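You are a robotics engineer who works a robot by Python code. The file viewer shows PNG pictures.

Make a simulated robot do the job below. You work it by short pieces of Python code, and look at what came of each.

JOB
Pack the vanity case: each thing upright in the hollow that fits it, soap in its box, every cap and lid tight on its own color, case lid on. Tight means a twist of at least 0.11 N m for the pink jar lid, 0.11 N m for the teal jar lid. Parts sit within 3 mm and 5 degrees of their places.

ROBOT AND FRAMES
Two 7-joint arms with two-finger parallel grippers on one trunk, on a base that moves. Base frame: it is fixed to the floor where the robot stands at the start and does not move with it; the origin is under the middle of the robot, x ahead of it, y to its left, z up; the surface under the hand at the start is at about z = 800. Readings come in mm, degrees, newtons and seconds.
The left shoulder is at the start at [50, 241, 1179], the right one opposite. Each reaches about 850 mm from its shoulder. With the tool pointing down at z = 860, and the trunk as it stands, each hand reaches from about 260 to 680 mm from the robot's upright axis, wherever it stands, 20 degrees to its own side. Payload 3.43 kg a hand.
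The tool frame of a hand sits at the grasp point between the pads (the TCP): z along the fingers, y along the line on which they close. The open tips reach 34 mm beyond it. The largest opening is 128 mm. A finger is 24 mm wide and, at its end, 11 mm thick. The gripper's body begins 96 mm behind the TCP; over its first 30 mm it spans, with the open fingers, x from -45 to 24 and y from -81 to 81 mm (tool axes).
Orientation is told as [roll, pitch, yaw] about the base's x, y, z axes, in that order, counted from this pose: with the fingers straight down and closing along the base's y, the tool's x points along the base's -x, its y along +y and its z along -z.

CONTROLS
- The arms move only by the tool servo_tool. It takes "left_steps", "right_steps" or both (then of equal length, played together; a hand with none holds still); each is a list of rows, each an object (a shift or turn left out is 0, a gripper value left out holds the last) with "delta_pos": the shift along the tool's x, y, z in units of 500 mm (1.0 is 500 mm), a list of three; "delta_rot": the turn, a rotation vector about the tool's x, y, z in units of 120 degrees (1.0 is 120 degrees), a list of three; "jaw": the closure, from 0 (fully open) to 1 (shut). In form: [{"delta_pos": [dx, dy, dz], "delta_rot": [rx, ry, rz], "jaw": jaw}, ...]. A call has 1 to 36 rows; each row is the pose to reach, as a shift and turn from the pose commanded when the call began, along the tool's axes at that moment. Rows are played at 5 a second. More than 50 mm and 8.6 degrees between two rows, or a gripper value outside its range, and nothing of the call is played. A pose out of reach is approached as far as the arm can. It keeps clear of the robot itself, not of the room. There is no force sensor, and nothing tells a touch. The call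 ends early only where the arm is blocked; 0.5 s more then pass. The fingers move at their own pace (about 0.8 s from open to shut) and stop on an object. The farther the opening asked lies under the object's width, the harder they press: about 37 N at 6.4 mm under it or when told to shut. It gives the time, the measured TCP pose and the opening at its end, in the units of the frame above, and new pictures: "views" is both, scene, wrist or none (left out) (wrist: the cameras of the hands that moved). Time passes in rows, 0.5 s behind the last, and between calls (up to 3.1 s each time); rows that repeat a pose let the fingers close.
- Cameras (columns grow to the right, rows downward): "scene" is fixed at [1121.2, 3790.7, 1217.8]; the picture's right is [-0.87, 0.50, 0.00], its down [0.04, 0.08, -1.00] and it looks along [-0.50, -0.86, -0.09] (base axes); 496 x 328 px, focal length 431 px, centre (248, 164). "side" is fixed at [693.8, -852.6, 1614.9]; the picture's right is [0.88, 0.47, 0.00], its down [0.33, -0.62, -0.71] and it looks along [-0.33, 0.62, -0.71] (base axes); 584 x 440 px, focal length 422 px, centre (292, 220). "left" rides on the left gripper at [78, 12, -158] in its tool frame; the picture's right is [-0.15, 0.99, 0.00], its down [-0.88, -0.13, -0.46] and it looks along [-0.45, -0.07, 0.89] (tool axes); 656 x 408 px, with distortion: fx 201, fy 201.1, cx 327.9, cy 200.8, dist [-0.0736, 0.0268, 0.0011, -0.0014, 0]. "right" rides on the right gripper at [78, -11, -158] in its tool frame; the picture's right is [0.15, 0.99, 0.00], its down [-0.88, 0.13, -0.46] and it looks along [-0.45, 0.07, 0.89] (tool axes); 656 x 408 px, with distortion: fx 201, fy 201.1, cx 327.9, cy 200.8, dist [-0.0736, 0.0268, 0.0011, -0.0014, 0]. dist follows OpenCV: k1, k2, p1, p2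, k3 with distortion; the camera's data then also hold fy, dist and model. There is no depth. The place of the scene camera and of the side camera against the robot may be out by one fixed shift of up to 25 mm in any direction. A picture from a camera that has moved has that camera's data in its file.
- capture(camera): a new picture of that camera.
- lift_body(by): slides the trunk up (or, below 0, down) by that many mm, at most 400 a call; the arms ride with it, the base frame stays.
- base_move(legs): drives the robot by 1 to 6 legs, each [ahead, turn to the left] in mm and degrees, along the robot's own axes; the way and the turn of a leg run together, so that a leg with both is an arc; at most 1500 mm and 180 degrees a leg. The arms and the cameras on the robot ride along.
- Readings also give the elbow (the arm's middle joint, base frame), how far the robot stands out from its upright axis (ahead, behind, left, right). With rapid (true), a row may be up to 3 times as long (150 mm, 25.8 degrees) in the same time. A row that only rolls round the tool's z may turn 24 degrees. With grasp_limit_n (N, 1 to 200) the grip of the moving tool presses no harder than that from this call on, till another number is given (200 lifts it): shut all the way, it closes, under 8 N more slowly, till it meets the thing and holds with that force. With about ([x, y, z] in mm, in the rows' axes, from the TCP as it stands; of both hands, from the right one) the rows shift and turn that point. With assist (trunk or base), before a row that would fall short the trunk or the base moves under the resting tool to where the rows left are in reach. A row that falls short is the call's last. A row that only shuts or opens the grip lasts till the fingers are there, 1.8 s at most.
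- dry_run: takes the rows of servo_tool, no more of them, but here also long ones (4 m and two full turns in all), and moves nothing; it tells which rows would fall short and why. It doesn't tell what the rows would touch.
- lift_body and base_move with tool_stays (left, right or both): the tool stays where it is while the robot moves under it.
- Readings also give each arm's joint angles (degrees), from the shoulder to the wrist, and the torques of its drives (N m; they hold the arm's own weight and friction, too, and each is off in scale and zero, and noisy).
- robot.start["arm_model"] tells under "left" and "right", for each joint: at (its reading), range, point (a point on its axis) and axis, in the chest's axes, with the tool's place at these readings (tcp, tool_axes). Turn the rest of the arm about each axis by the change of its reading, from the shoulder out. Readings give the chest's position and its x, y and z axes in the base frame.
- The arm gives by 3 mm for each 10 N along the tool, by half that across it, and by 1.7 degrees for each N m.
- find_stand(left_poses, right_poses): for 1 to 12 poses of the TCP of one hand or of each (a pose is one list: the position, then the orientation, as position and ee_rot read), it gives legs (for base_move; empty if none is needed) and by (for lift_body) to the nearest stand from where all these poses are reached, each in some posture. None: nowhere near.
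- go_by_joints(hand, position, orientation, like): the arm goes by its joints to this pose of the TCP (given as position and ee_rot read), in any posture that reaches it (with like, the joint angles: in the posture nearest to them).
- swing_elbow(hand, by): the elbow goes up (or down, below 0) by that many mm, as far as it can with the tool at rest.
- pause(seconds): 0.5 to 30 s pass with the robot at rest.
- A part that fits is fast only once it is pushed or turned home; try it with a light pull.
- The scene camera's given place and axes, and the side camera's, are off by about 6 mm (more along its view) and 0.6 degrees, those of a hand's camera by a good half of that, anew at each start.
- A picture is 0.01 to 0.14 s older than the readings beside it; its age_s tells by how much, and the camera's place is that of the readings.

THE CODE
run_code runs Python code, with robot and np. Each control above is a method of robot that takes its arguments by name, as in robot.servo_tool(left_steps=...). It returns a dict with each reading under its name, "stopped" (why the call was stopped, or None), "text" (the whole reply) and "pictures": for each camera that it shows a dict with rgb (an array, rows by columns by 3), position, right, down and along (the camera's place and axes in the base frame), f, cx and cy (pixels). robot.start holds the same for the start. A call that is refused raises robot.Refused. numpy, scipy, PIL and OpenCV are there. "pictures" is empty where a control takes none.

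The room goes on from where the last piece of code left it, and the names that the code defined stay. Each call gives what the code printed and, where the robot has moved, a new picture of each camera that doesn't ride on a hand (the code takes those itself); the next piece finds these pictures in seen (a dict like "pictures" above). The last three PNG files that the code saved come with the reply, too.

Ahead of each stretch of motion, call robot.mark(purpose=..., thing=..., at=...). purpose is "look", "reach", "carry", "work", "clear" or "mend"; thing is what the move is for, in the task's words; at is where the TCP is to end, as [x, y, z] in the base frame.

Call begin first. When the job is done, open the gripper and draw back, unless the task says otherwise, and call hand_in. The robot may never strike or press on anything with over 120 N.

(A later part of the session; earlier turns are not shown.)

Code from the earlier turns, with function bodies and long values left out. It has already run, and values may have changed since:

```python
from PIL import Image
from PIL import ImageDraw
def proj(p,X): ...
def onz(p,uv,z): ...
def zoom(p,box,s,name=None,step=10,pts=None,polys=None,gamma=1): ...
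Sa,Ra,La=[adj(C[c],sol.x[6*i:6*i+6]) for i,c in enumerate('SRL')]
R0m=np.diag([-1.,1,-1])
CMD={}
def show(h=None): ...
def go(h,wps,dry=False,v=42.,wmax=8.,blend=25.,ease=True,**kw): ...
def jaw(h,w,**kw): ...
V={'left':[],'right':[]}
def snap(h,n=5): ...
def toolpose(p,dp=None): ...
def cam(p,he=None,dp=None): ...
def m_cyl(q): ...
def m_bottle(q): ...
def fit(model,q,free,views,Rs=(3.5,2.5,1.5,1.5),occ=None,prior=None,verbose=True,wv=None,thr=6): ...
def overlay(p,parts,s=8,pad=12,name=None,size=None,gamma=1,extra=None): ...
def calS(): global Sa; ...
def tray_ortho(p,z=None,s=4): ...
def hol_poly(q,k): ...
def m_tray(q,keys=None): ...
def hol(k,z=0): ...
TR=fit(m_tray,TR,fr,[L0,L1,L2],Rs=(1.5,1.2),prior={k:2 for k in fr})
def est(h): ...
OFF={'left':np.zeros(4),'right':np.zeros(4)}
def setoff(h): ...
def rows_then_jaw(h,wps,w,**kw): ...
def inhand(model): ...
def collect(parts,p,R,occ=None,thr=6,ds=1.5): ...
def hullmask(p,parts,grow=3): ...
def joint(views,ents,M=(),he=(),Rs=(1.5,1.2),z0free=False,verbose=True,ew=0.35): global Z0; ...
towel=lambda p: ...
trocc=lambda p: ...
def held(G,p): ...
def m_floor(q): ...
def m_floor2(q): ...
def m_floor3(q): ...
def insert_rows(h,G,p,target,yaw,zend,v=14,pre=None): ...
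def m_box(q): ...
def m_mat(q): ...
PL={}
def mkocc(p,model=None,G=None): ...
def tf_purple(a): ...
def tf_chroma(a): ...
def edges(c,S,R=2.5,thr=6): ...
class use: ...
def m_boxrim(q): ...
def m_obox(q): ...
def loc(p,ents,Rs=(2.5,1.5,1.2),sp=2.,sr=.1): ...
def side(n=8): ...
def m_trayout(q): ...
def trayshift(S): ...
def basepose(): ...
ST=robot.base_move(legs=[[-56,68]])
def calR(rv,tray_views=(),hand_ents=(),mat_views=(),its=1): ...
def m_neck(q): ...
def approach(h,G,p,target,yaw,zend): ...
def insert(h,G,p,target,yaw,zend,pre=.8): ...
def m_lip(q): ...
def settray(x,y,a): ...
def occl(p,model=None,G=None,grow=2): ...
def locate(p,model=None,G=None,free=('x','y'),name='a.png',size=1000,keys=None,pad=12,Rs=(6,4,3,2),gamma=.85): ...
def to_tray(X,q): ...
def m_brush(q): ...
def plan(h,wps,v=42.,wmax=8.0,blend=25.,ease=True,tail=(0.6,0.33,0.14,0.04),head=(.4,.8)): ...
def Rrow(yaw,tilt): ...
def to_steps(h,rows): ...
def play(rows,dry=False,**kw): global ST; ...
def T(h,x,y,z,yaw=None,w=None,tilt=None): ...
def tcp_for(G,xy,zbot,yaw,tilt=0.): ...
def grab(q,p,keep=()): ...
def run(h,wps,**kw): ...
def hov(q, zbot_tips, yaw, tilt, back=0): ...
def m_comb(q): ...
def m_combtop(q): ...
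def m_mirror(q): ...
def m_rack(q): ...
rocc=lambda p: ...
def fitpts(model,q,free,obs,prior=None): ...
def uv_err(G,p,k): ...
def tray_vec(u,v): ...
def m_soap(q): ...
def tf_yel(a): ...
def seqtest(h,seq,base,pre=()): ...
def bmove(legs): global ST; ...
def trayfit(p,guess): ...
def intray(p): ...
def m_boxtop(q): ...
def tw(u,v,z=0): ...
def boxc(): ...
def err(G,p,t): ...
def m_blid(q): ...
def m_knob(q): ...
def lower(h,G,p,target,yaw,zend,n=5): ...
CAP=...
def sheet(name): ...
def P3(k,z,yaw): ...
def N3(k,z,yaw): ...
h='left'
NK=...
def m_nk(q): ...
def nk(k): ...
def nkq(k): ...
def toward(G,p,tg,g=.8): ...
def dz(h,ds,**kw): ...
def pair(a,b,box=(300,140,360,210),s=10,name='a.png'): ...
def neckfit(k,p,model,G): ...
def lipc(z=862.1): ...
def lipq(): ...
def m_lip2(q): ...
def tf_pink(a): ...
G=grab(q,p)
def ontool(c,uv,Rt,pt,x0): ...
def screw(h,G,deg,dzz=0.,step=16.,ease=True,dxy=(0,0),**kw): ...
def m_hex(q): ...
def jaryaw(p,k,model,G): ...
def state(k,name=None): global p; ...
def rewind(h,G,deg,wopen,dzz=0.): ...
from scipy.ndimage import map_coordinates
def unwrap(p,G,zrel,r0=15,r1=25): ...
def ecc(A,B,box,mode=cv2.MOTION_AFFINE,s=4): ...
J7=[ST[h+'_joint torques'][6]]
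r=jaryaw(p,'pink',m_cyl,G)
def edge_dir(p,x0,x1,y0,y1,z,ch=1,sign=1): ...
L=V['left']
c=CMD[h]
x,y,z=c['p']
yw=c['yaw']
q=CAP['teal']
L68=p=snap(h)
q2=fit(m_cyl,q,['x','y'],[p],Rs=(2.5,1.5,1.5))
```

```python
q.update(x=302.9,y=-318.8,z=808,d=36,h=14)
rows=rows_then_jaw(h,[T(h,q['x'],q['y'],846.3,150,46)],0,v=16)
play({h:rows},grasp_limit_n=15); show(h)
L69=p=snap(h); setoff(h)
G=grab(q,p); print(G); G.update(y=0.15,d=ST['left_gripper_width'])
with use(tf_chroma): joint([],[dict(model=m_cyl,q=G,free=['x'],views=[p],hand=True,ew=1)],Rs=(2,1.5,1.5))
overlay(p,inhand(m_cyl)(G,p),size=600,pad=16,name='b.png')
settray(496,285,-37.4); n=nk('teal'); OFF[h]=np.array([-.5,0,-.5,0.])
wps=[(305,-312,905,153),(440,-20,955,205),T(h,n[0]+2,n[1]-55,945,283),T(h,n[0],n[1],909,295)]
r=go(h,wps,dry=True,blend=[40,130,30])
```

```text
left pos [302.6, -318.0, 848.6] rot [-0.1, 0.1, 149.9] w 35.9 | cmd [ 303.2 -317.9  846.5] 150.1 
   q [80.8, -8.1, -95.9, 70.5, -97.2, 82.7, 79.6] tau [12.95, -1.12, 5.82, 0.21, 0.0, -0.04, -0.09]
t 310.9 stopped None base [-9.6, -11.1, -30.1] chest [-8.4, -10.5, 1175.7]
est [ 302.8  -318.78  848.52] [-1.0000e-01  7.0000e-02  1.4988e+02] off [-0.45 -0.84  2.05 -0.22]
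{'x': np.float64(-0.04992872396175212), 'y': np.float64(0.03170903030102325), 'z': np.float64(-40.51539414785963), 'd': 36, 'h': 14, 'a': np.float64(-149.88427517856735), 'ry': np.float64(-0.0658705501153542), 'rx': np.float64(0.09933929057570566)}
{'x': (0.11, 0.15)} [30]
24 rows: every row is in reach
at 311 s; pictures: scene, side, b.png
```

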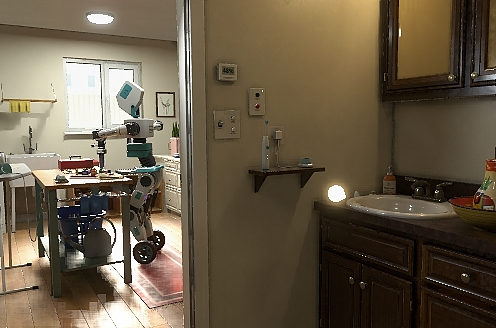

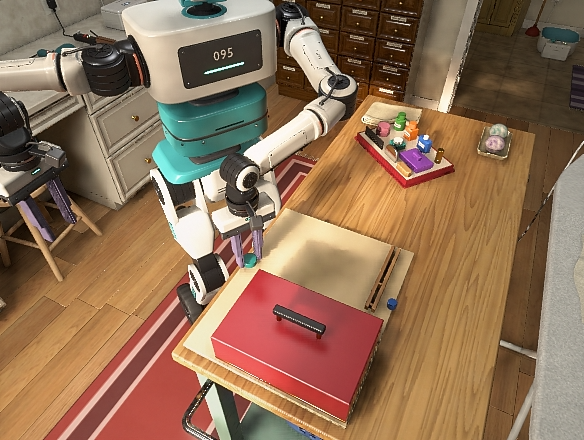

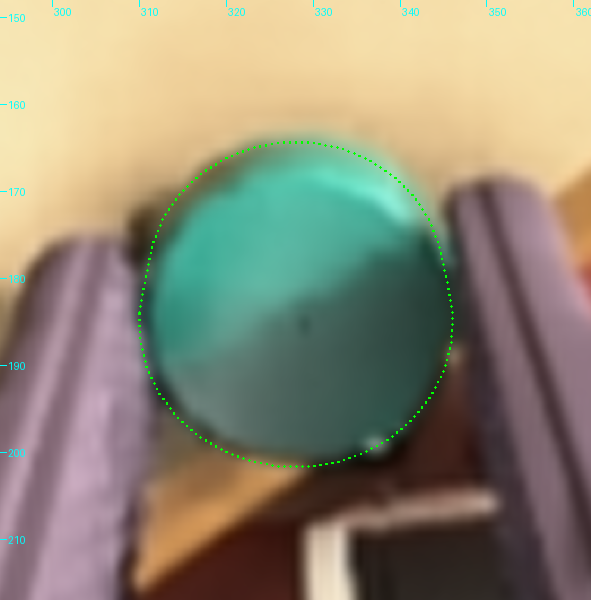

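```python
Rt,pt=toolpose(p); Rl=Rt@R0m
print((Rl.T@(onz(cam(p),[329,185.1],822)-pt)).round(2))
G.update(x=0.,y=.15,z=-39.8)
robot.mark(purpose='carry',thing='teal jar lid',at=[n[0],n[1],884])
go(h,wps,blend=[40,130,30]); show(h)
L70=p=snap(h); locate(p,m_cyl,G,free=(),name='b.png',size=900); print(err(G,p,nk('teal')))
nf=neckfit('teal',p,m_cyl,G)
overlay(p,m_nk(nkq('teal')),size=700,pad=25,name='a.png',extra=inhand(m_cyl)(G,p))
```

```text
[ -0.74   1.21 -26.51]
left pos [475.5, 287.4, 910.3] rot [-0.2, -0.1, -65.1] w 35.9 | cmd [476.3 286.2 909.5] 295.0 
   q [85.2, 108.1, -91.6, 119.8, -91.6, 83.9, 156.9] tau [1.71, 1.24, 5.55, 0.35, -0.03, -0.08, -0.03]
t 316.0 stopped None base [-9.6, -11.1, -30.1] chest [-8.3, -9.9, 1172.7]
tray 497.28 285.37 -37.65
loc dp [ 0.   -0.26  0.94 -0.01 -0.01  0.  ] sd [0.18 0.21 0.47] n 218 mad 0.07
est [475.77 286.62 911.63] [ -0.17  -0.11 -65.06] off [-0.5   0.46  2.13 -0.06]
held bottom [475.83 286.56 871.83]
[  0.93   0.79 -21.74]
model -16.78 -11.36
{'x': -17.13, 'y': -10.7} n [32] rms 0.52
at 316 s; pictures: scene, side, b.png, a.png
```

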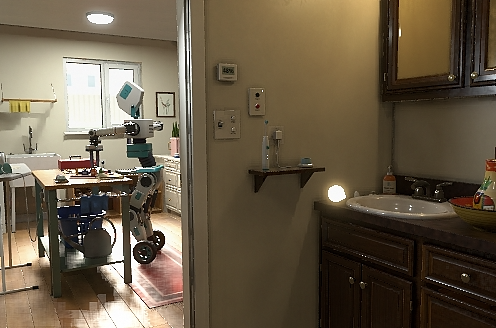

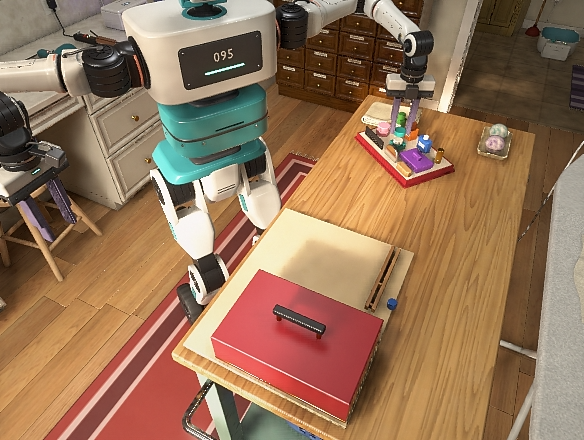

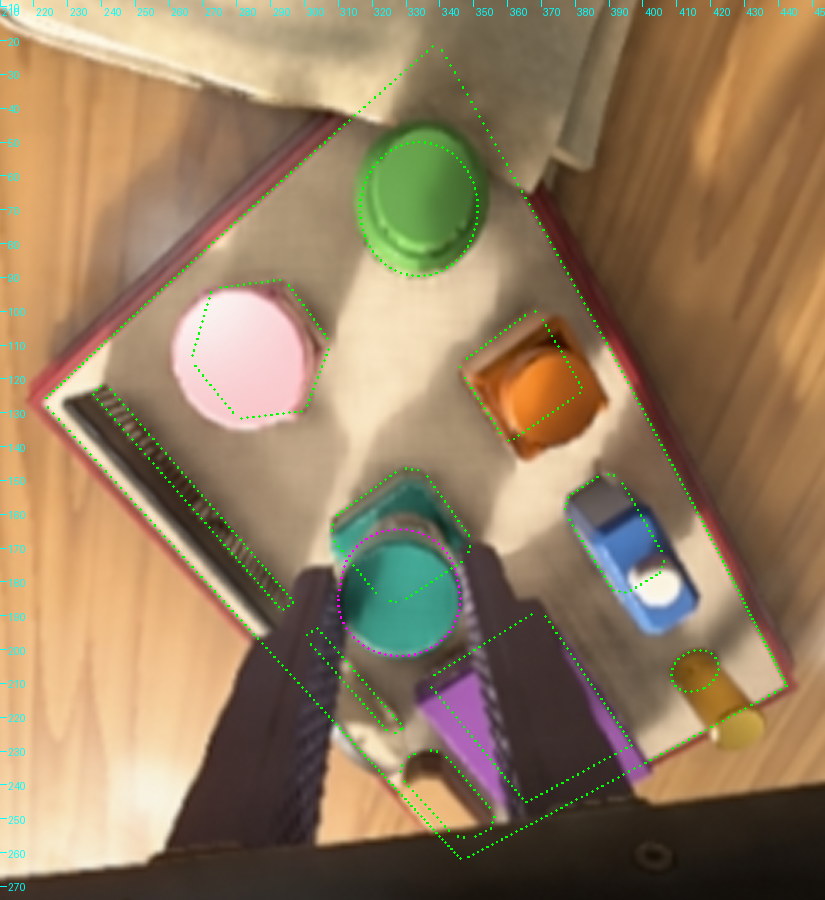

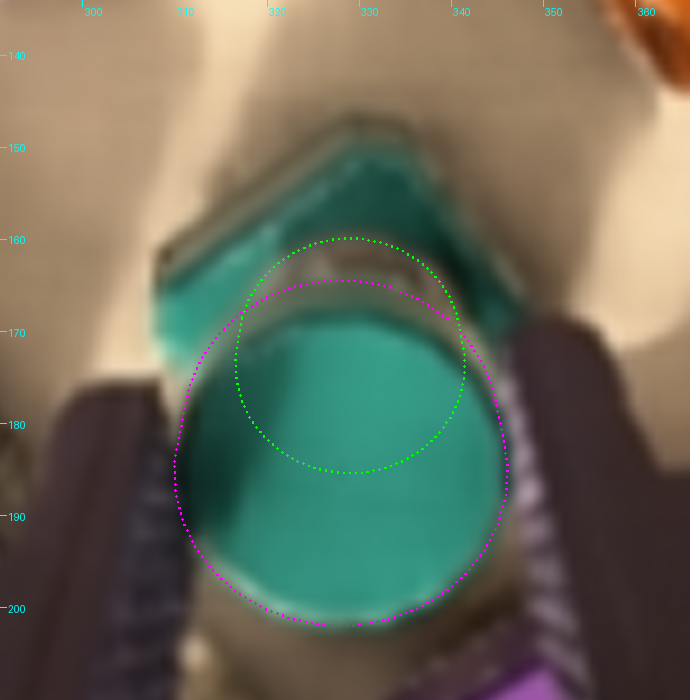

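```python
NK['teal'].update(x=-16.95,y=-11.2); G.update(x=0.1,y=.3)
approach(h,G,p,toward(G,p,nk('teal'),.6),None,853.3)
L71=p=snap(h); locate(p,m_cyl,G,free=(),name=None); print(err(G,p,nk('teal')))
overlay(p,m_nk(nkq('teal')),size=600,pad=22,name='a.png',extra=inhand(m_cyl)(G,p))
```

```text
correction [  0.6    0.19 -18.53] yaw 0
left pos [475.7, 287.1, 891.2] rot [-0.2, -0.1, -65.2] w 35.9 | cmd [476.9 286.4 891. ] 295.0 
   q [83.4, 107.3, -94.0, 119.1, -93.1, 80.0, 156.9] tau [1.97, 1.66, 5.48, 0.17, 0.01, -0.13, -0.09]
t 317.0 stopped None base [-9.6, -11.1, -30.1] chest [-8.3, -9.9, 1172.7]
tray 496.8 285.27 -37.7
loc dp [ 0.01 -0.19  0.64 -0.01 -0.01  0.  ] sd [0.15 0.2  0.46] n 231 mad 0.08
est [476.36 286.44 892.62] [ -0.15  -0.1  -65.2 ] off [-0.51  0.08  1.65 -0.2 ]
held bottom [476.61 286.37 852.82]
[-0.3   0.28 -2.73]
at 317 s; pictures: scene, side, a.png
```

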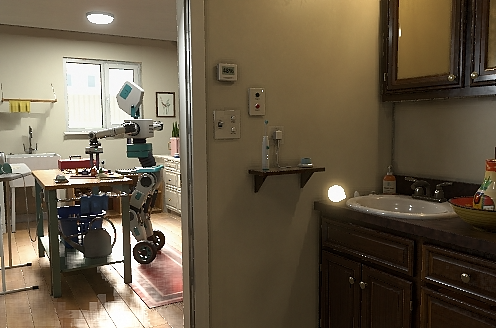

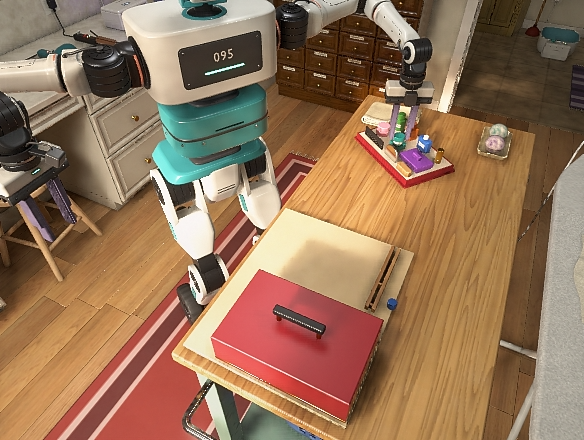

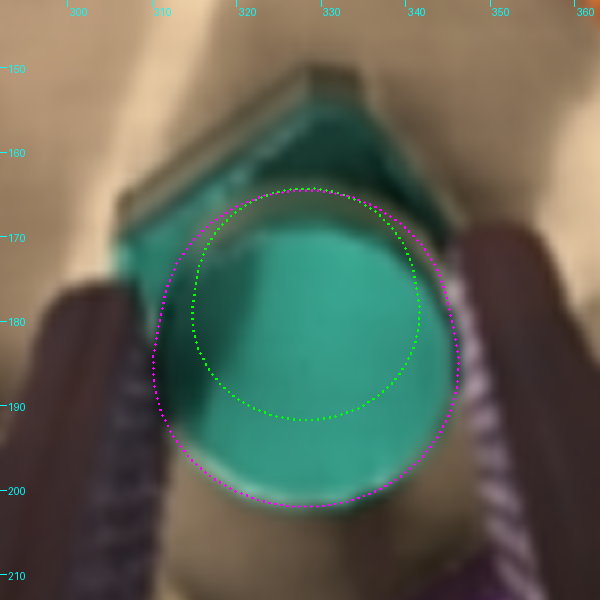

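```python
lower(h,G,p,toward(G,p,nk('teal'),0.),None,842.3,n=6)
L72=state('teal')
overlay(p,m_nk(nkq('teal')),size=600,pad=22,name='a.png',extra=inhand(m_cyl)(G,p))
```

```text
correction [  0.     0.   -10.52] yaw 0
left pos [476.6, 286.1, 885.7] rot [-0.1, -0.2, -65.2] w 36.3 | cmd [476.9 286.4 880.4] 295.0 
   q [82.7, 107.0, -94.7, 118.8, -93.6, 78.6, 157.1] tau [-0.15, 0.76, 2.57, -0.4, -0.4, -0.51, -0.17]
t 318.4 stopped None base [-9.7, -11.1, -30.1] chest [-9.6, -10.6, 1173.1]
tray 497.58 285.15 -37.63
loc dp [-0.01  0.13 -0.4  -0.01  0.01  0.  ] sd [0.14 0.22 0.55] n 235 mad 0.07
est [476.64 285.61 886.38] [-6.000e-02 -1.900e-01 -6.518e+01] off [-0.23 -0.75  5.93 -0.18]
held bottom [476.97 285.51 846.58]
err [-0.41  1.1   3.51] j7 -0.17 yaw 295.0
teal yaw in hollow 0.2 offset [-0.91  1.36]
at 318 s; pictures: scene, side, a.png
```

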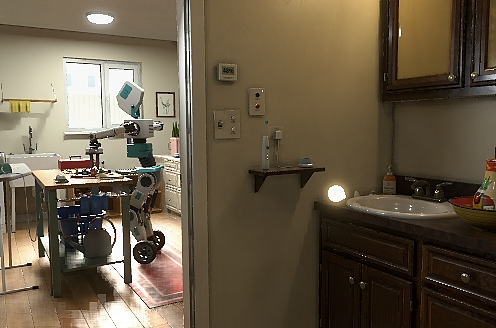

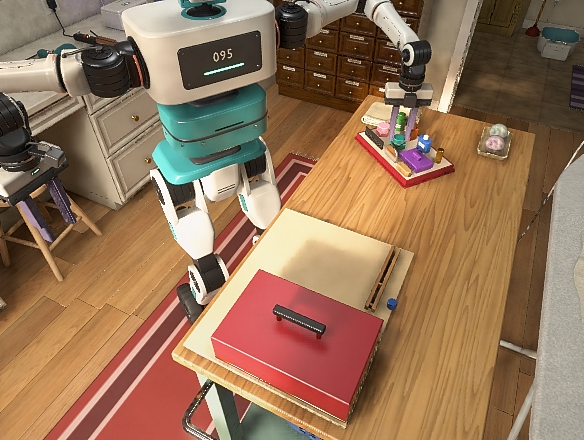

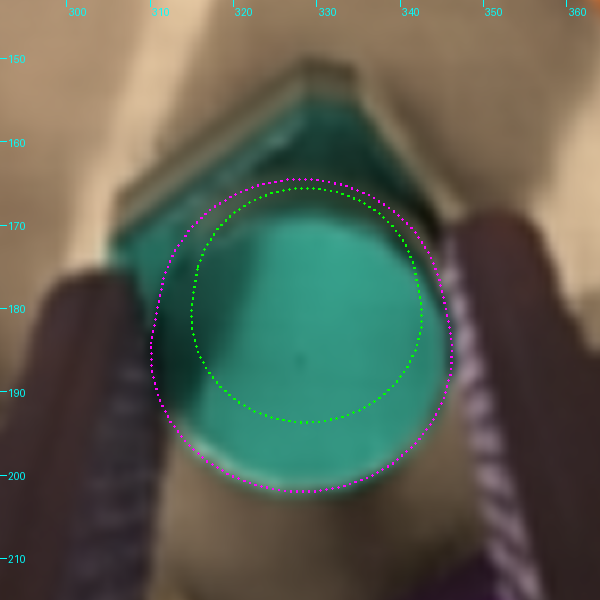

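```python
robot.mark(purpose='work',thing='teal jar lid',at=[476.6,286,881])
screw(h,G,165,+.8,dxy=(0,.3))
L73=state('teal','a.png')
```

```text
left pos [476.2, 286.6, 883.6] rot [0.4, 0.0, 130.1] w 36.3 | cmd [477.5 286.8 881.2] 130.0 
   q [82.7, 106.7, -95.4, 118.4, -93.7, 78.1, -7.7] tau [0.71, 1.39, 4.46, -0.57, -0.52, -0.63, -0.19]
t 321.3 stopped None base [-9.6, -11.1, -30.1] chest [-9.1, -10.2, 1174.8]
tray 496.52 284.39 -37.92
loc dp [-0.21  0.33  0.85 -0.04 -0.02 -0.01] sd [0.14 0.15 0.24] n 297 mad 0.08
est [476.39 286.09 884.41] [3.7000e-01 1.3000e-01 1.3011e+02] off [-1.09 -0.72  3.16  0.11]
held bottom [475.96 285.74 844.61]
err [0.11 0.37 5.49] j7 -0.19 yaw 130.0
teal yaw in hollow -0.4 offset [ 0.42 -0.75]
at 321 s; pictures: scene, side, a.png
```

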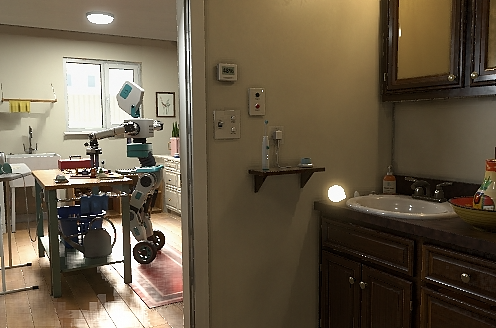

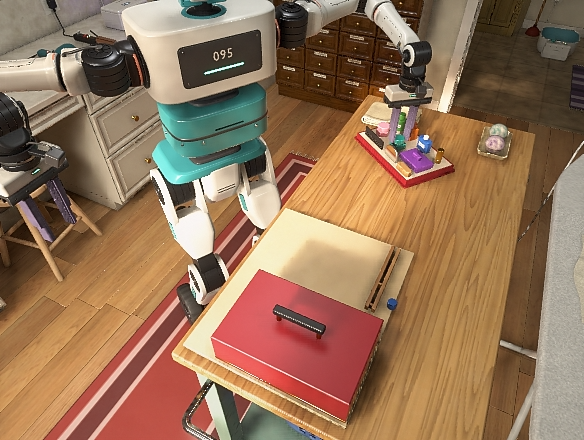

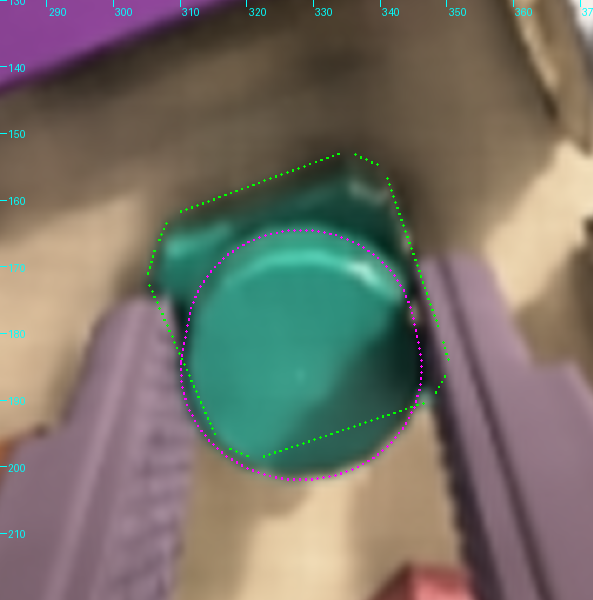

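```python
screw(h,G,160,-.4)
L74=state('teal','a.png')
```

```text
left pos [477.0, 285.7, 881.9] rot [-0.1, 0.1, -29.9] w 36.3 | cmd [476.9 286.5 880.8] -30.0 
   q [81.5, 106.5, -95.0, 118.6, -94.1, 77.5, -167.4] tau [1.99, 1.59, 4.85, 0.07, 0.15, -0.37, -0.16]
t 324.1 stopped None base [-9.6, -11.0, -30.1] chest [-7.9, -9.8, 1177.5]
tray 497.63 285.22 -37.47
loc dp [ 0.04  0.02  0.2  -0.01 -0.01 -0.  ] sd [0.15 0.14 0.27] n 213 mad 0.09
est [477.4  285.63 882.81] [ -0.11   0.14 -29.98] off [ 0.45 -0.86  1.97  0.02]
held bottom [477.52 285.82 843.01]
err [-0.62  0.55  7.08] j7 -0.16 yaw -30.0
teal yaw in hollow -0.0 offset [-1.29  0.83]
at 324 s; pictures: scene, side, a.png
```

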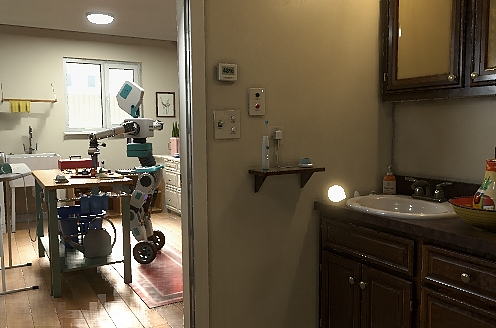

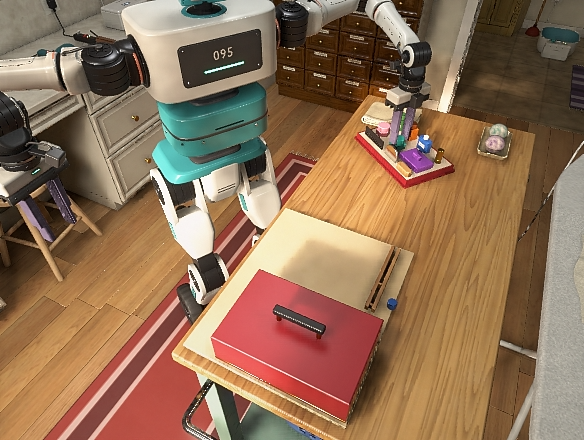

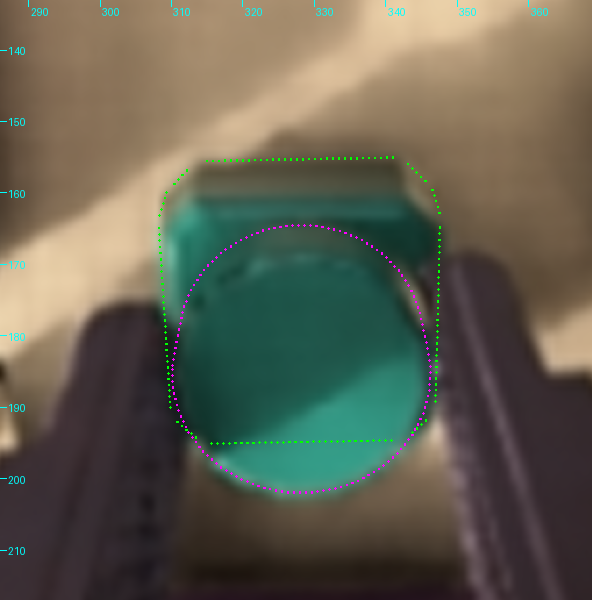

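```python
c=CMD[h]; p0=c['p'].copy(); y0=c['yaw']
play({h:np.array([[*p0,y0,45]]+[[*p0,y0+a,45] for a in (7,21,41,61,81,101,121,141)])})
play({h:np.array([[*p0,y0+141+a,45] for a in (20,40,60,80,100,118,130,134)]+[[*p0,y0+275,0]])},grasp_limit_n=15); show(h)
G.update(z=-38.6); L75=state('teal','b.png')
screw(h,G,165,-1.7)
L76=state('teal','a.png')
```

```text
left pos [477.5, 285.8, 880.8] rot [-0.1, -0.3, -114.9] w 35.7 | cmd [476.9 286.5 880.8] 245.0 
   q [84.3, 106.9, -96.9, 118.5, -94.2, 78.2, 107.1] tau [2.53, 1.13, 5.68, 0.4, 0.07, -0.01, 0.02]
t 329.8 stopped None base [-9.6, -11.1, -30.1] chest [-8.2, -9.7, 1175.6]
tray 497.65 284.77 -37.45
loc dp [ 0.23 -0.29  0.98  0.01 -0.02  0.01] sd [0.19 0.16 0.21] n 223 mad 0.07
est [477.99 286.19 881.98] [-2.0000e-02 -2.9000e-01 -1.1486e+02] off [ 1.04 -0.29  1.14  0.14]
held bottom [478.13 285.81 843.39]
err [-0.82 -0.15  6.71] j7 0.02 yaw 245.0
teal yaw in hollow -2.0 offset [-0.17 -1.24]
left pos [478.0, 286.9, 880.0] rot [0.3, 0.0, 79.9] w 35.7 | cmd [477.5 286.1 879.1] 80.0 
   q [79.9, 106.3, -93.5, 118.3, -93.5, 77.3, -57.7] tau [2.23, 0.81, 6.14, -0.08, 0.09, -0.67, -0.17]
t 332.9 stopped None base [-9.6, -11.1, -30.1] chest [-7.5, -11.1, 1172.8]
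tray 498.98 285.55 -38.37
loc dp [ 0.12 -0.02 -0.09 -0.03  0.05 -0.  ] sd [0.19 0.15 0.21] n 261 mad 0.09
est [478.3  286.46 879.95] [ 0.35  0.08 79.81] off [ 0.84  0.34  0.8  -0.19]
held bottom [477.78 286.59 841.35]
err [0.32 1.14 8.75] j7 -0.17 yaw 80.0
teal yaw in hollow -0.6 offset [-1.95  0.05]
at 333 s; pictures: scene, side, b.png, a.png
```

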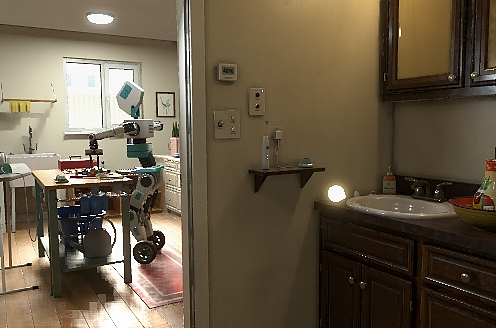

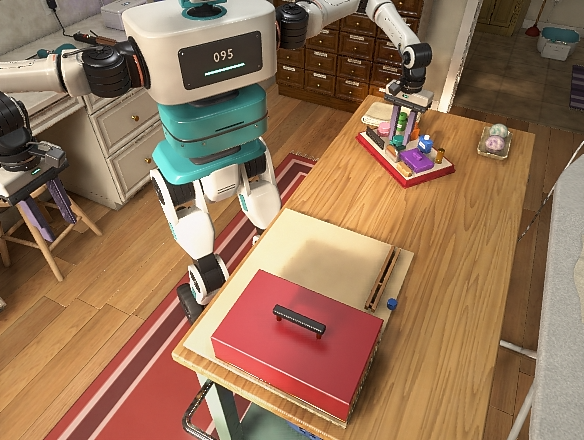

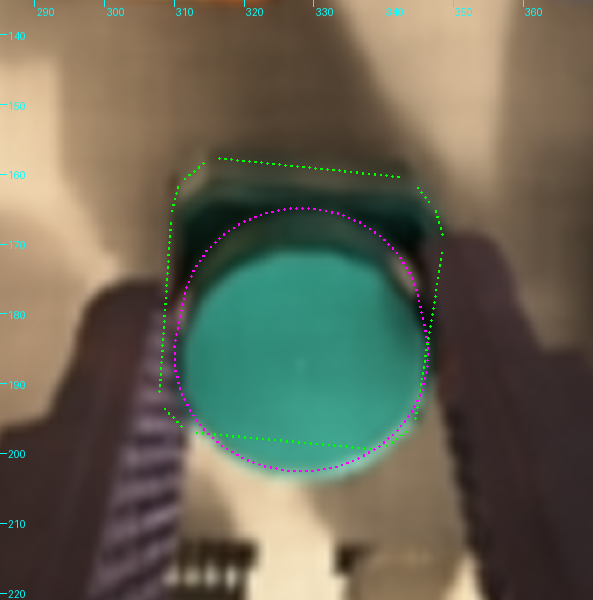

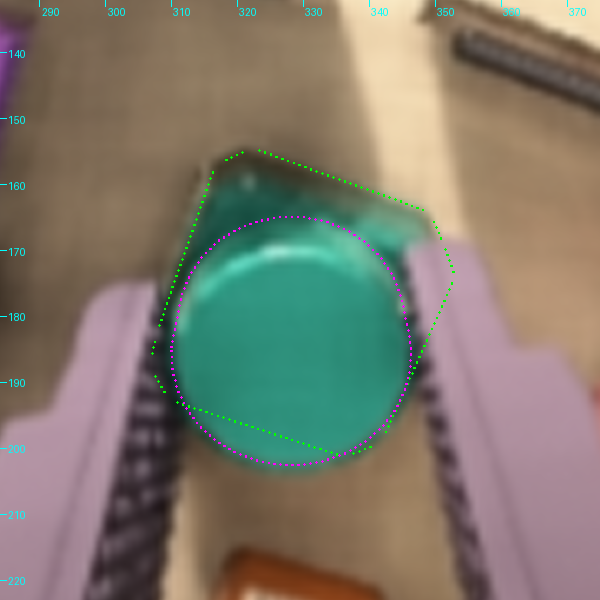

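```python
G.update(x=.7); a0=TR['a']; J7=[]
for i in range(5):
    screw(h,G,20,-.15,step=10,ease=False); J7.append((ST[h+'_joint torques'][6],round((ST[h+'_ee_rot'][2]-CMD[h]['yaw']+180)%360-180,1)))
    pp=state('teal')
    if J7[-1][0]<-.29 or abs(TR['a']-a0)>1.5: break
print(J7); r=jaryaw(p,'teal',m_cyl,G); overlay(p,m_bottle(r),size=600,pad=22,name='a.png',extra=inhand(m_cyl)(G,p))
```

```text
left pos [477.9, 287.1, 879.8] rot [0.3, 0.0, 59.8] w 35.7 | cmd [477.2 286.1 879. ] 60.0 
   q [78.3, 106.3, -92.2, 118.4, -93.5, 76.9, -77.6] tau [2.15, 1.76, 5.12, 0.22, 0.61, -0.36, -0.12]
t 334.1 stopped None base [-9.6, -11.1, -30.1] chest [-7.2, -11.0, 1172.7]
tray 499.26 286.07 -38.45
loc dp [ 0.07  0.01 -0.05 -0.04  0.04  0.  ] sd [0.19 0.16 0.23] n 272 mad 0.15
est [478.06 286.97 879.67] [ 0.31  0.06 59.78] off [ 0.87  0.87  0.67 -0.22]
held bottom [477.95 287.8  841.07]
err [0.81 0.69 9.02] j7 -0.12 yaw 60.0
teal yaw in hollow -0.4 offset [-1.27 -0.72]
left pos [476.4, 284.9, 878.6] rot [0.4, 0.1, 39.9] w 35.7 | cmd [476.9 286.2 878.8] 40.0 
   q [82.5, 106.3, -96.2, 118.5, -94.7, 77.6, -97.3] tau [1.94, 0.8, 5.22, 1.39, 0.68, -0.34, -0.23]
t 334.9 stopped None base [-9.6, -11.1, -30.1] chest [-8.7, -10.0, 1176.0]
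tray 498.38 284.5 -38.39
loc dp [ 0.03  0.03 -0.09 -0.04  0.02 -0.  ] sd [0.18 0.15 0.3 ] n 268 mad 0.08
est [476.84 285.32 879.34] [ 0.39  0.08 39.88] off [-0.1  -0.86  0.49 -0.12]
held bottom [476.98 286.17 840.74]
err [0.86 0.79 9.35] j7 -0.23 yaw 40.0
teal yaw in hollow -0.1 offset [-1.73 -0.1 ]
left pos [474.9, 286.6, 879.5] rot [0.3, 0.2, 20.5] w 36.1 | cmd [476.7 286.3 878.7] 20.0 
   q [80.8, 106.4, -95.0, 118.8, -94.4, 77.0, -116.5] tau [2.75, 0.07, 5.76, -0.03, 0.33, -0.44, -0.34]
t 335.8 stopped None base [-9.7, -11.1, -30.1] chest [-8.8, -10.0, 1176.1]
tray 498.63 285.89 -38.35
loc dp [-0.06  0.09 -0.31 -0.04  0.02 -0.  ] sd [0.17 0.13 0.43] n 258 mad 0.09
est [475.45 286.19 879.21] [ 0.24  0.19 20.51] off [-1.28 -0.14  0.51  0.51]
held bottom [475.82 286.82 840.61]
err [1.51 2.22 9.49] j7 -0.34 yaw 20.0
teal yaw in hollow -0.8 offset [-1.76 -0.21]
[(-0.12, np.float64(-0.2)), (-0.23, np.float64(-0.1)), (-0.34, np.float64(0.5))]
teal yaw in hollow -0.8 offset [-1.76 -0.21]
at 336 s; pictures: scene, side, a.png
```

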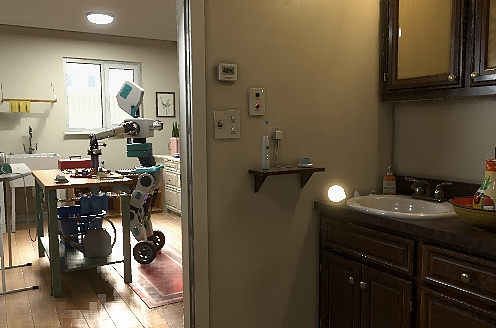

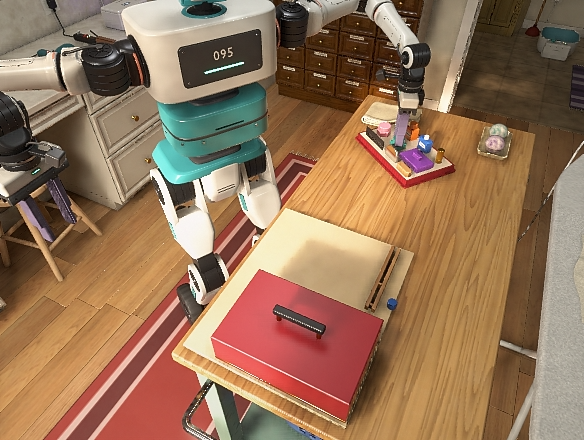

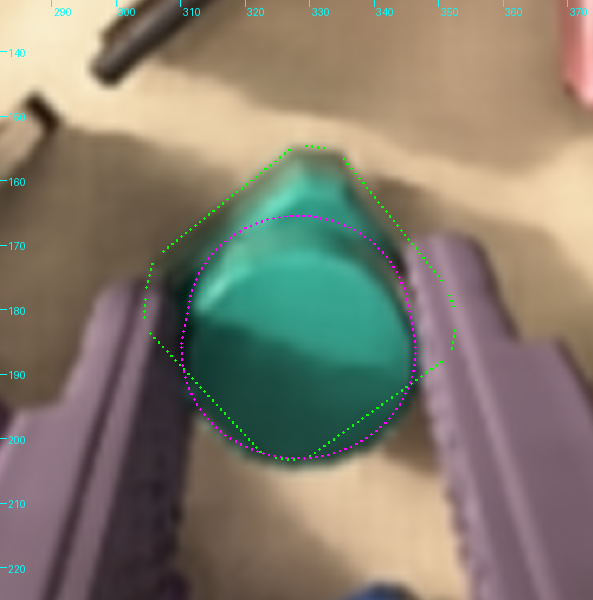

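```python
print('cabinet foot',onz(Sa,[330,108],0).round(0),onz(Sa,[285,97],0).round(0),'dresser',onz(Sa,[160,175],0).round(0))
robot.mark(purpose='clear',thing='teal jar lid',at=[467,230,1000])
c=CMD[h]; x,y,z=c['p']; yw=c['yaw']
play({h:np.array([[x,y,z+.2,yw+1.2,0],[x,y,z+.3,yw+2.2,0],[x,y,z+.3,yw+2.2,0],[x,y,z+.3,yw+2.2,47]])}); show(h)
L80=p=snap(h); locate(p,m_cyl,G,free=(),name=None)
PL['teal'][1].update(H=46,nd=36,h=32)
ok=run(h,[(x,y,950,yw+6,50),(467,230,1000,70,60)],blend=30)
L81=p=snap(h); locate(p,None,None,name=None)
overlay(p,m_tray(TR)[:1],size=1300,pad=25,name='a.png')
```

```text
cabinet foot [-326. 1717.    0.] [-691. 1705.    0.] dresser [-915.  539.    0.]
left pos [475.5, 285.6, 878.7] rot [0.1, 0.0, 22.2] w 47.0 | cmd [476.7 286.3 879. ] 22.2 
   q [80.7, 106.5, -94.9, 118.9, -94.4, 76.7, -114.9] tau [1.91, 1.78, 5.95, -0.21, 0.03, -0.04, -0.13]
t 337.1 stopped None base [-9.6, -11.1, -30.1] chest [-8.7, -10.2, 1176.1]
tray 498.63 285.33 -38.5
loc dp [-0.06  0.09 -0.28 -0.04  0.02  0.  ] sd [0.18 0.14 0.48] n 256 mad 0.07
est [475.83 284.97 879.43] [ 0.03  0.09 22.16] off [-0.9  -1.36  0.43 -0.04]
held bottom [476.3  285.51 840.83]
11 rows: every row is in reach
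left pos [467.8, 229.3, 1000.3] rot [0.1, 0.1, 70.2] w 60.0 | cmd [ 467.  230. 1000.] 70.0 
   q [85.7, 100.4, -73.1, 123.8, -82.1, 100.0, -55.4] tau [3.14, 0.28, 5.24, -0.82, 0.04, -0.04, -0.12]
t 340.1 stopped None base [-9.6, -11.1, -30.1] chest [-8.0, -11.2, 1173.6]
tray 499.36 284.88 -38.45
loc dp [ 0.05 -0.01  0.01 -0.01  0.01 -0.  ] sd [0.35 0.31 0.53] n 153 mad 0.08
est [ 467.75  229.28 1001.06] [ 0.09  0.16 70.18] off [ 0.75 -0.72  1.06  0.18]
at 340 s; pictures: scene, side, a.png
```

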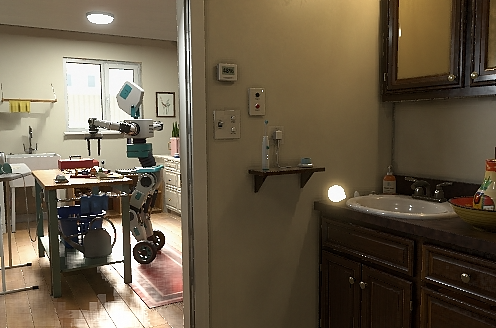

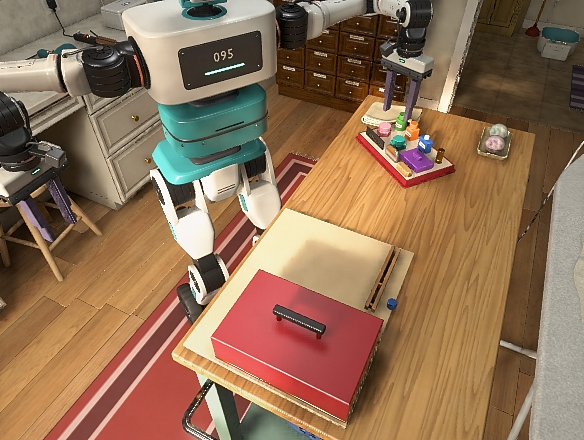

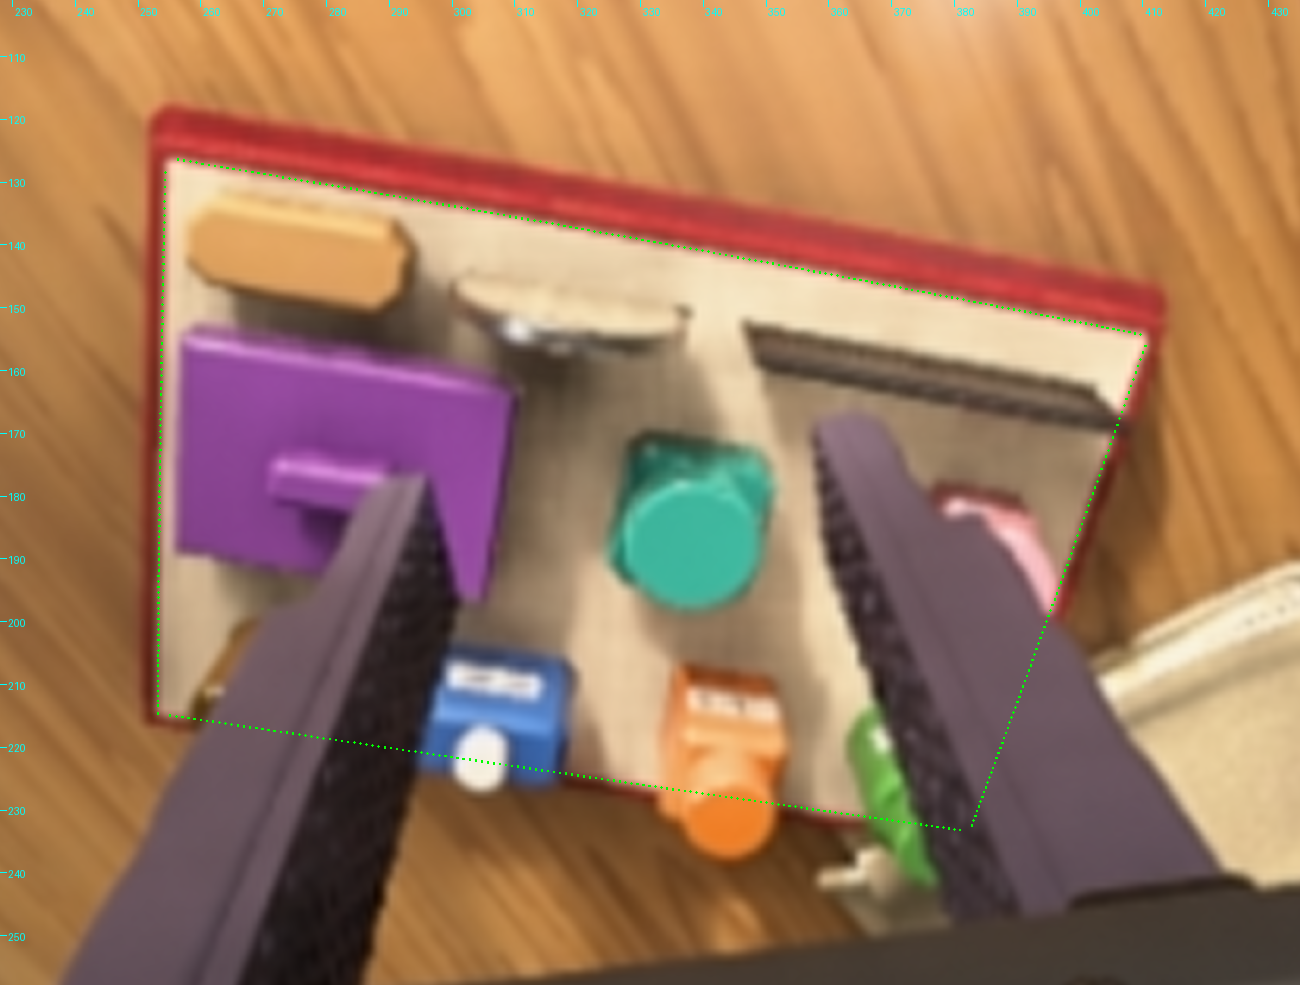

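```python
L=V['left']; R=V['right']
X=tw(-131,83,825)
ims=[]
for n,pp in (('L30',L[30]),('L44',L[44]),('L60',L[60]),('L70',L[70]),('L75',L[75]),('R26',R[26]),('R36',R[36]),('R39',R[39])):
    c=cam(pp); uv=proj(c,X); b=(int(uv[0])-55,max(0,int(uv[1])-55),int(uv[0])+55,max(0,int(uv[1])-55)+110)
    im=zoom(c,b,3.3,polys=[[tw(-134.5,20,826.8),tw(-134.5,86.5,826.8),tw(-60,86.5,826.8)]]); ImageDraw.Draw(im).text((150,340),n,fill=(255,255,0)); ims.append(im)
W=Image.new('RGB',(4*366,2*366))
for i,im in enumerate(ims): W.paste(im,(i%4*366,i//4*366))
W.save('a.png')
s=side(); zoom(s,(340,85,470,195),9,name='b.png')
zoom(s,(195,255,400,435),6,name='c.png')
```

```text
at 340 s; pictures: a.png, b.png, c.png
```

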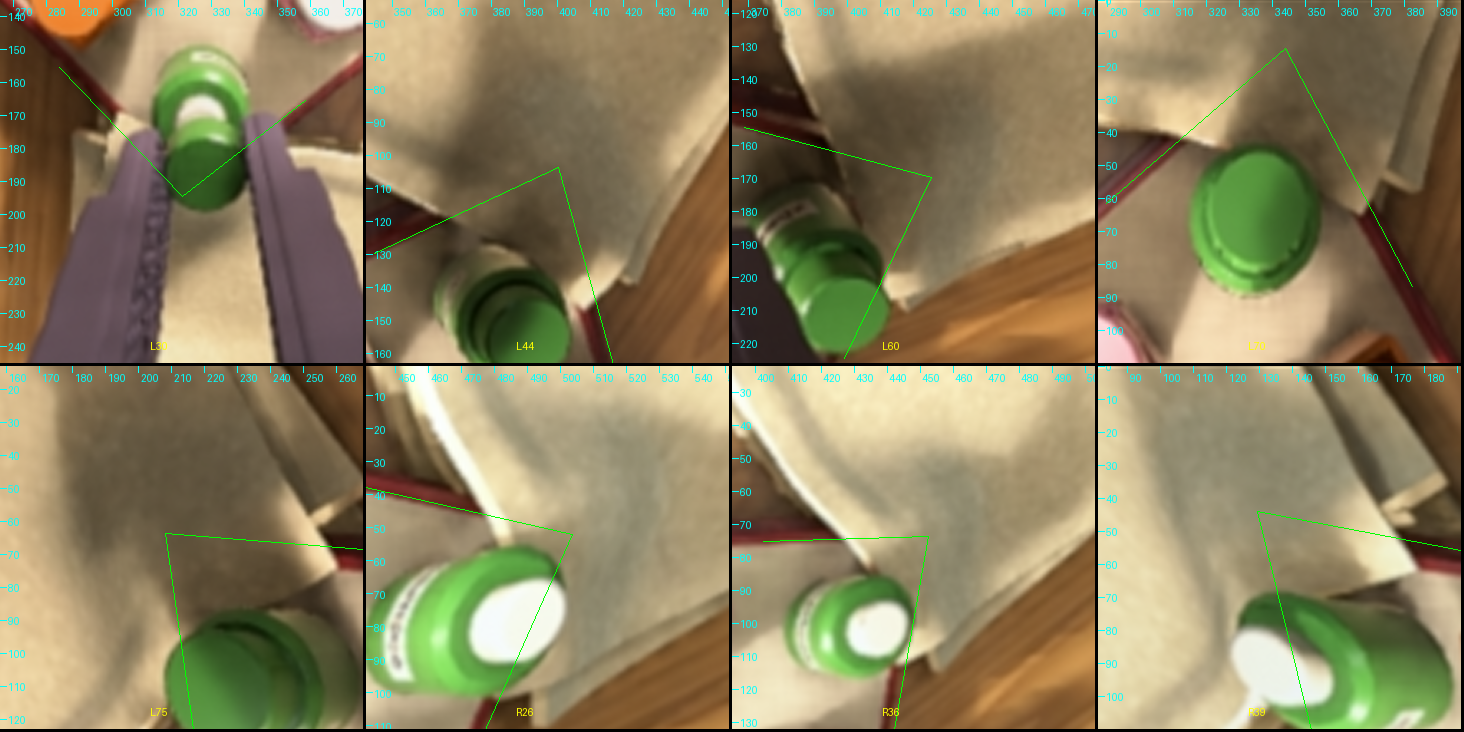

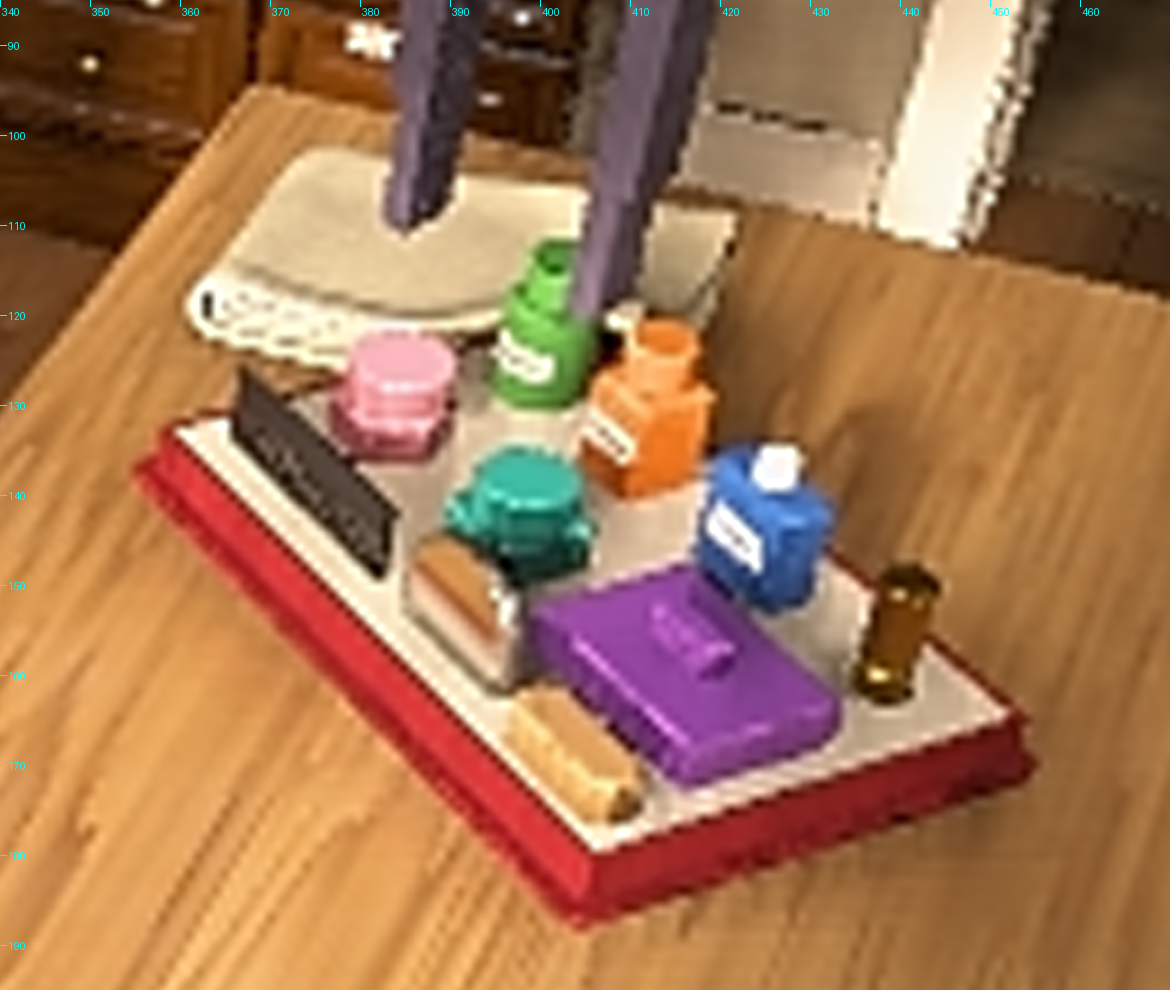

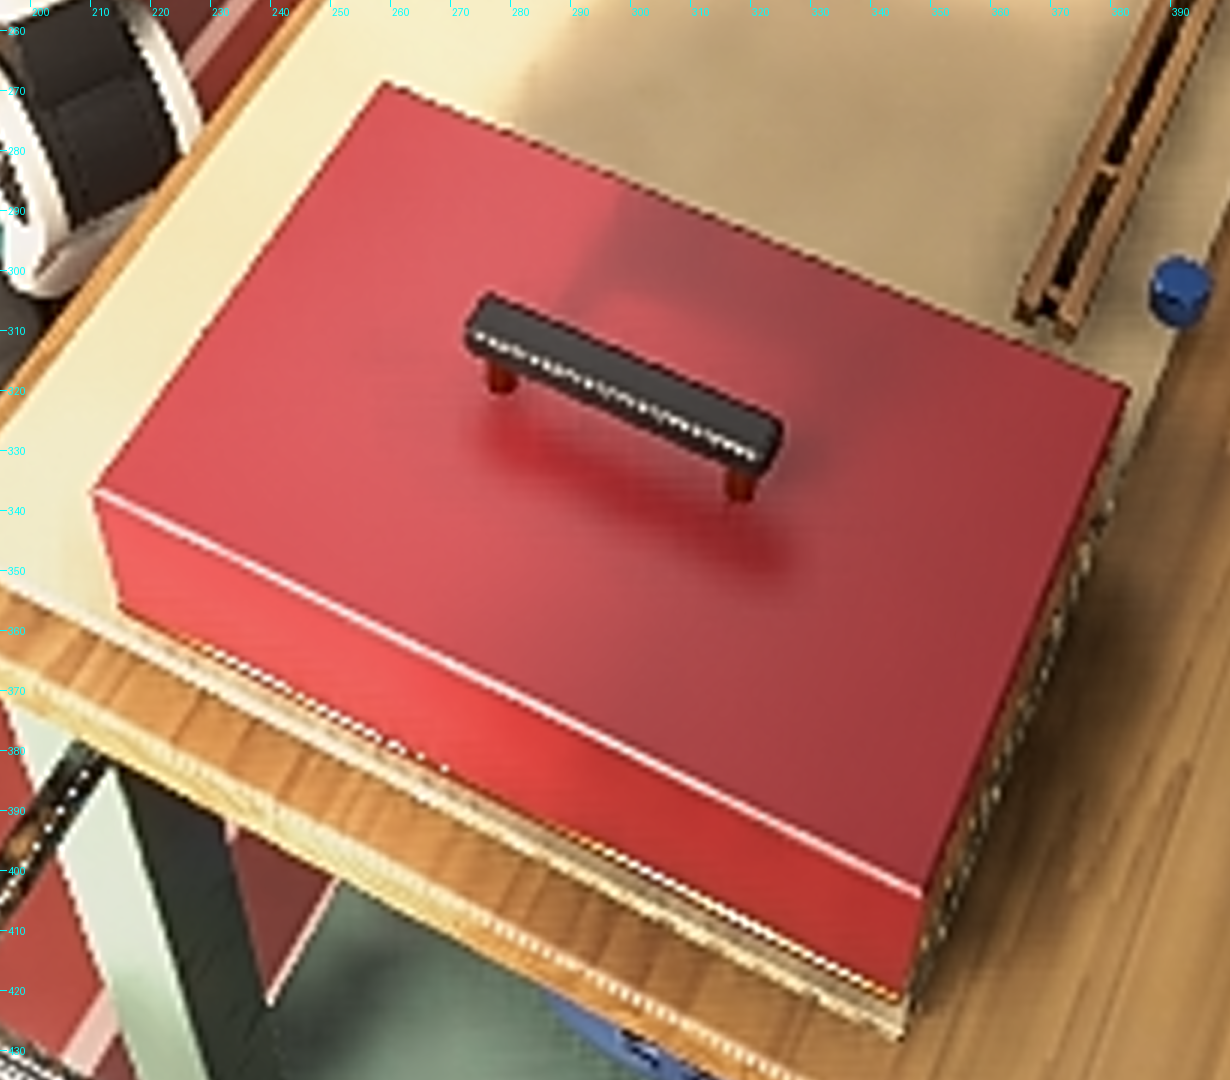

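```python
h='right'; b=(-20.5,-13,50); nb=nk('blue'); print(nb)
for yp,yn in ((-130,-130),(-150,-130),(-170,-150)):
    print(yp,yn,seqtest(h,[(644.8,-280.5,880,yp),(644.8,-280.5,845,yp),(644.8,-280.5,930,yp),(nb[0],nb[1],950,yn),(nb[0],nb[1],895,yn),(nb[0],nb[1],960,yn),(540,-60,1000,-165),(510,-468,1000,-180),(510,-468,940,-180)],b))
print(seqtest(h,[(510,-468,1000,-180),(510,-468,940,-180),(510,-468,1030,-180),(560,-100,1040,-200),(499,285,1035,-218.5),(499,285,930,-218.5)],b))
```

```text
[555.91718699 308.46995739 873.95148284]
-130 -130 ('every row is in reach', None)
-150 -130 ('every row is in reach', None)
-170 -150 ('every row is in reach', None)
('every row is in reach', None)
at 340 s; pictures: scene, side
```

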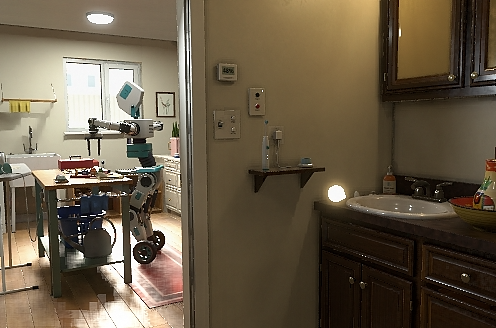

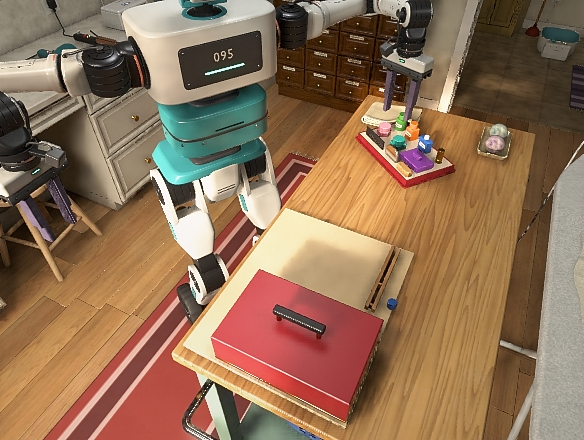

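```python
robot.mark(purpose='reach',thing='blue cap',at=[644.8,-280.5,845])
bmove([[-12,80]]); show()
R52=p=snap('right'); L82=snap('left')
zoom(cam(p),(0,0,656,408),2,name='a.png',step=50)
```

```text
None [-19.5        -11.9         47.94252046]
left pos [-156.4, 502.0, 1000.1] rot [0.0, 0.1, 148.2] w 60.0 | cmd [-156.4  502.  1000.1] 148.2 
   q [85.6, 100.5, -73.1, 123.9, -82.2, 99.9, -55.5] tau [3.03, 1.22, 5.59, -0.59, 0.11, -0.01, -0.14]
right pos [491.3, -121.4, 1002.1] rot [-0.2, -0.1, -100.3] w 44.6 | cmd [ 491.3 -121.4 1002.1] -100.3 
   q [77.8, 107.8, -66.5, 127.6, -79.7, 97.2, -10.6] tau [2.94, 2.26, 5.43, -1.16, 0.06, -0.02, 0.01]
t 344.0 stopped None base [-21.6, -11.1, 48.0] chest [-19.5, -11.9, 1173.5]
at 344 s; pictures: scene, side, a.png
```

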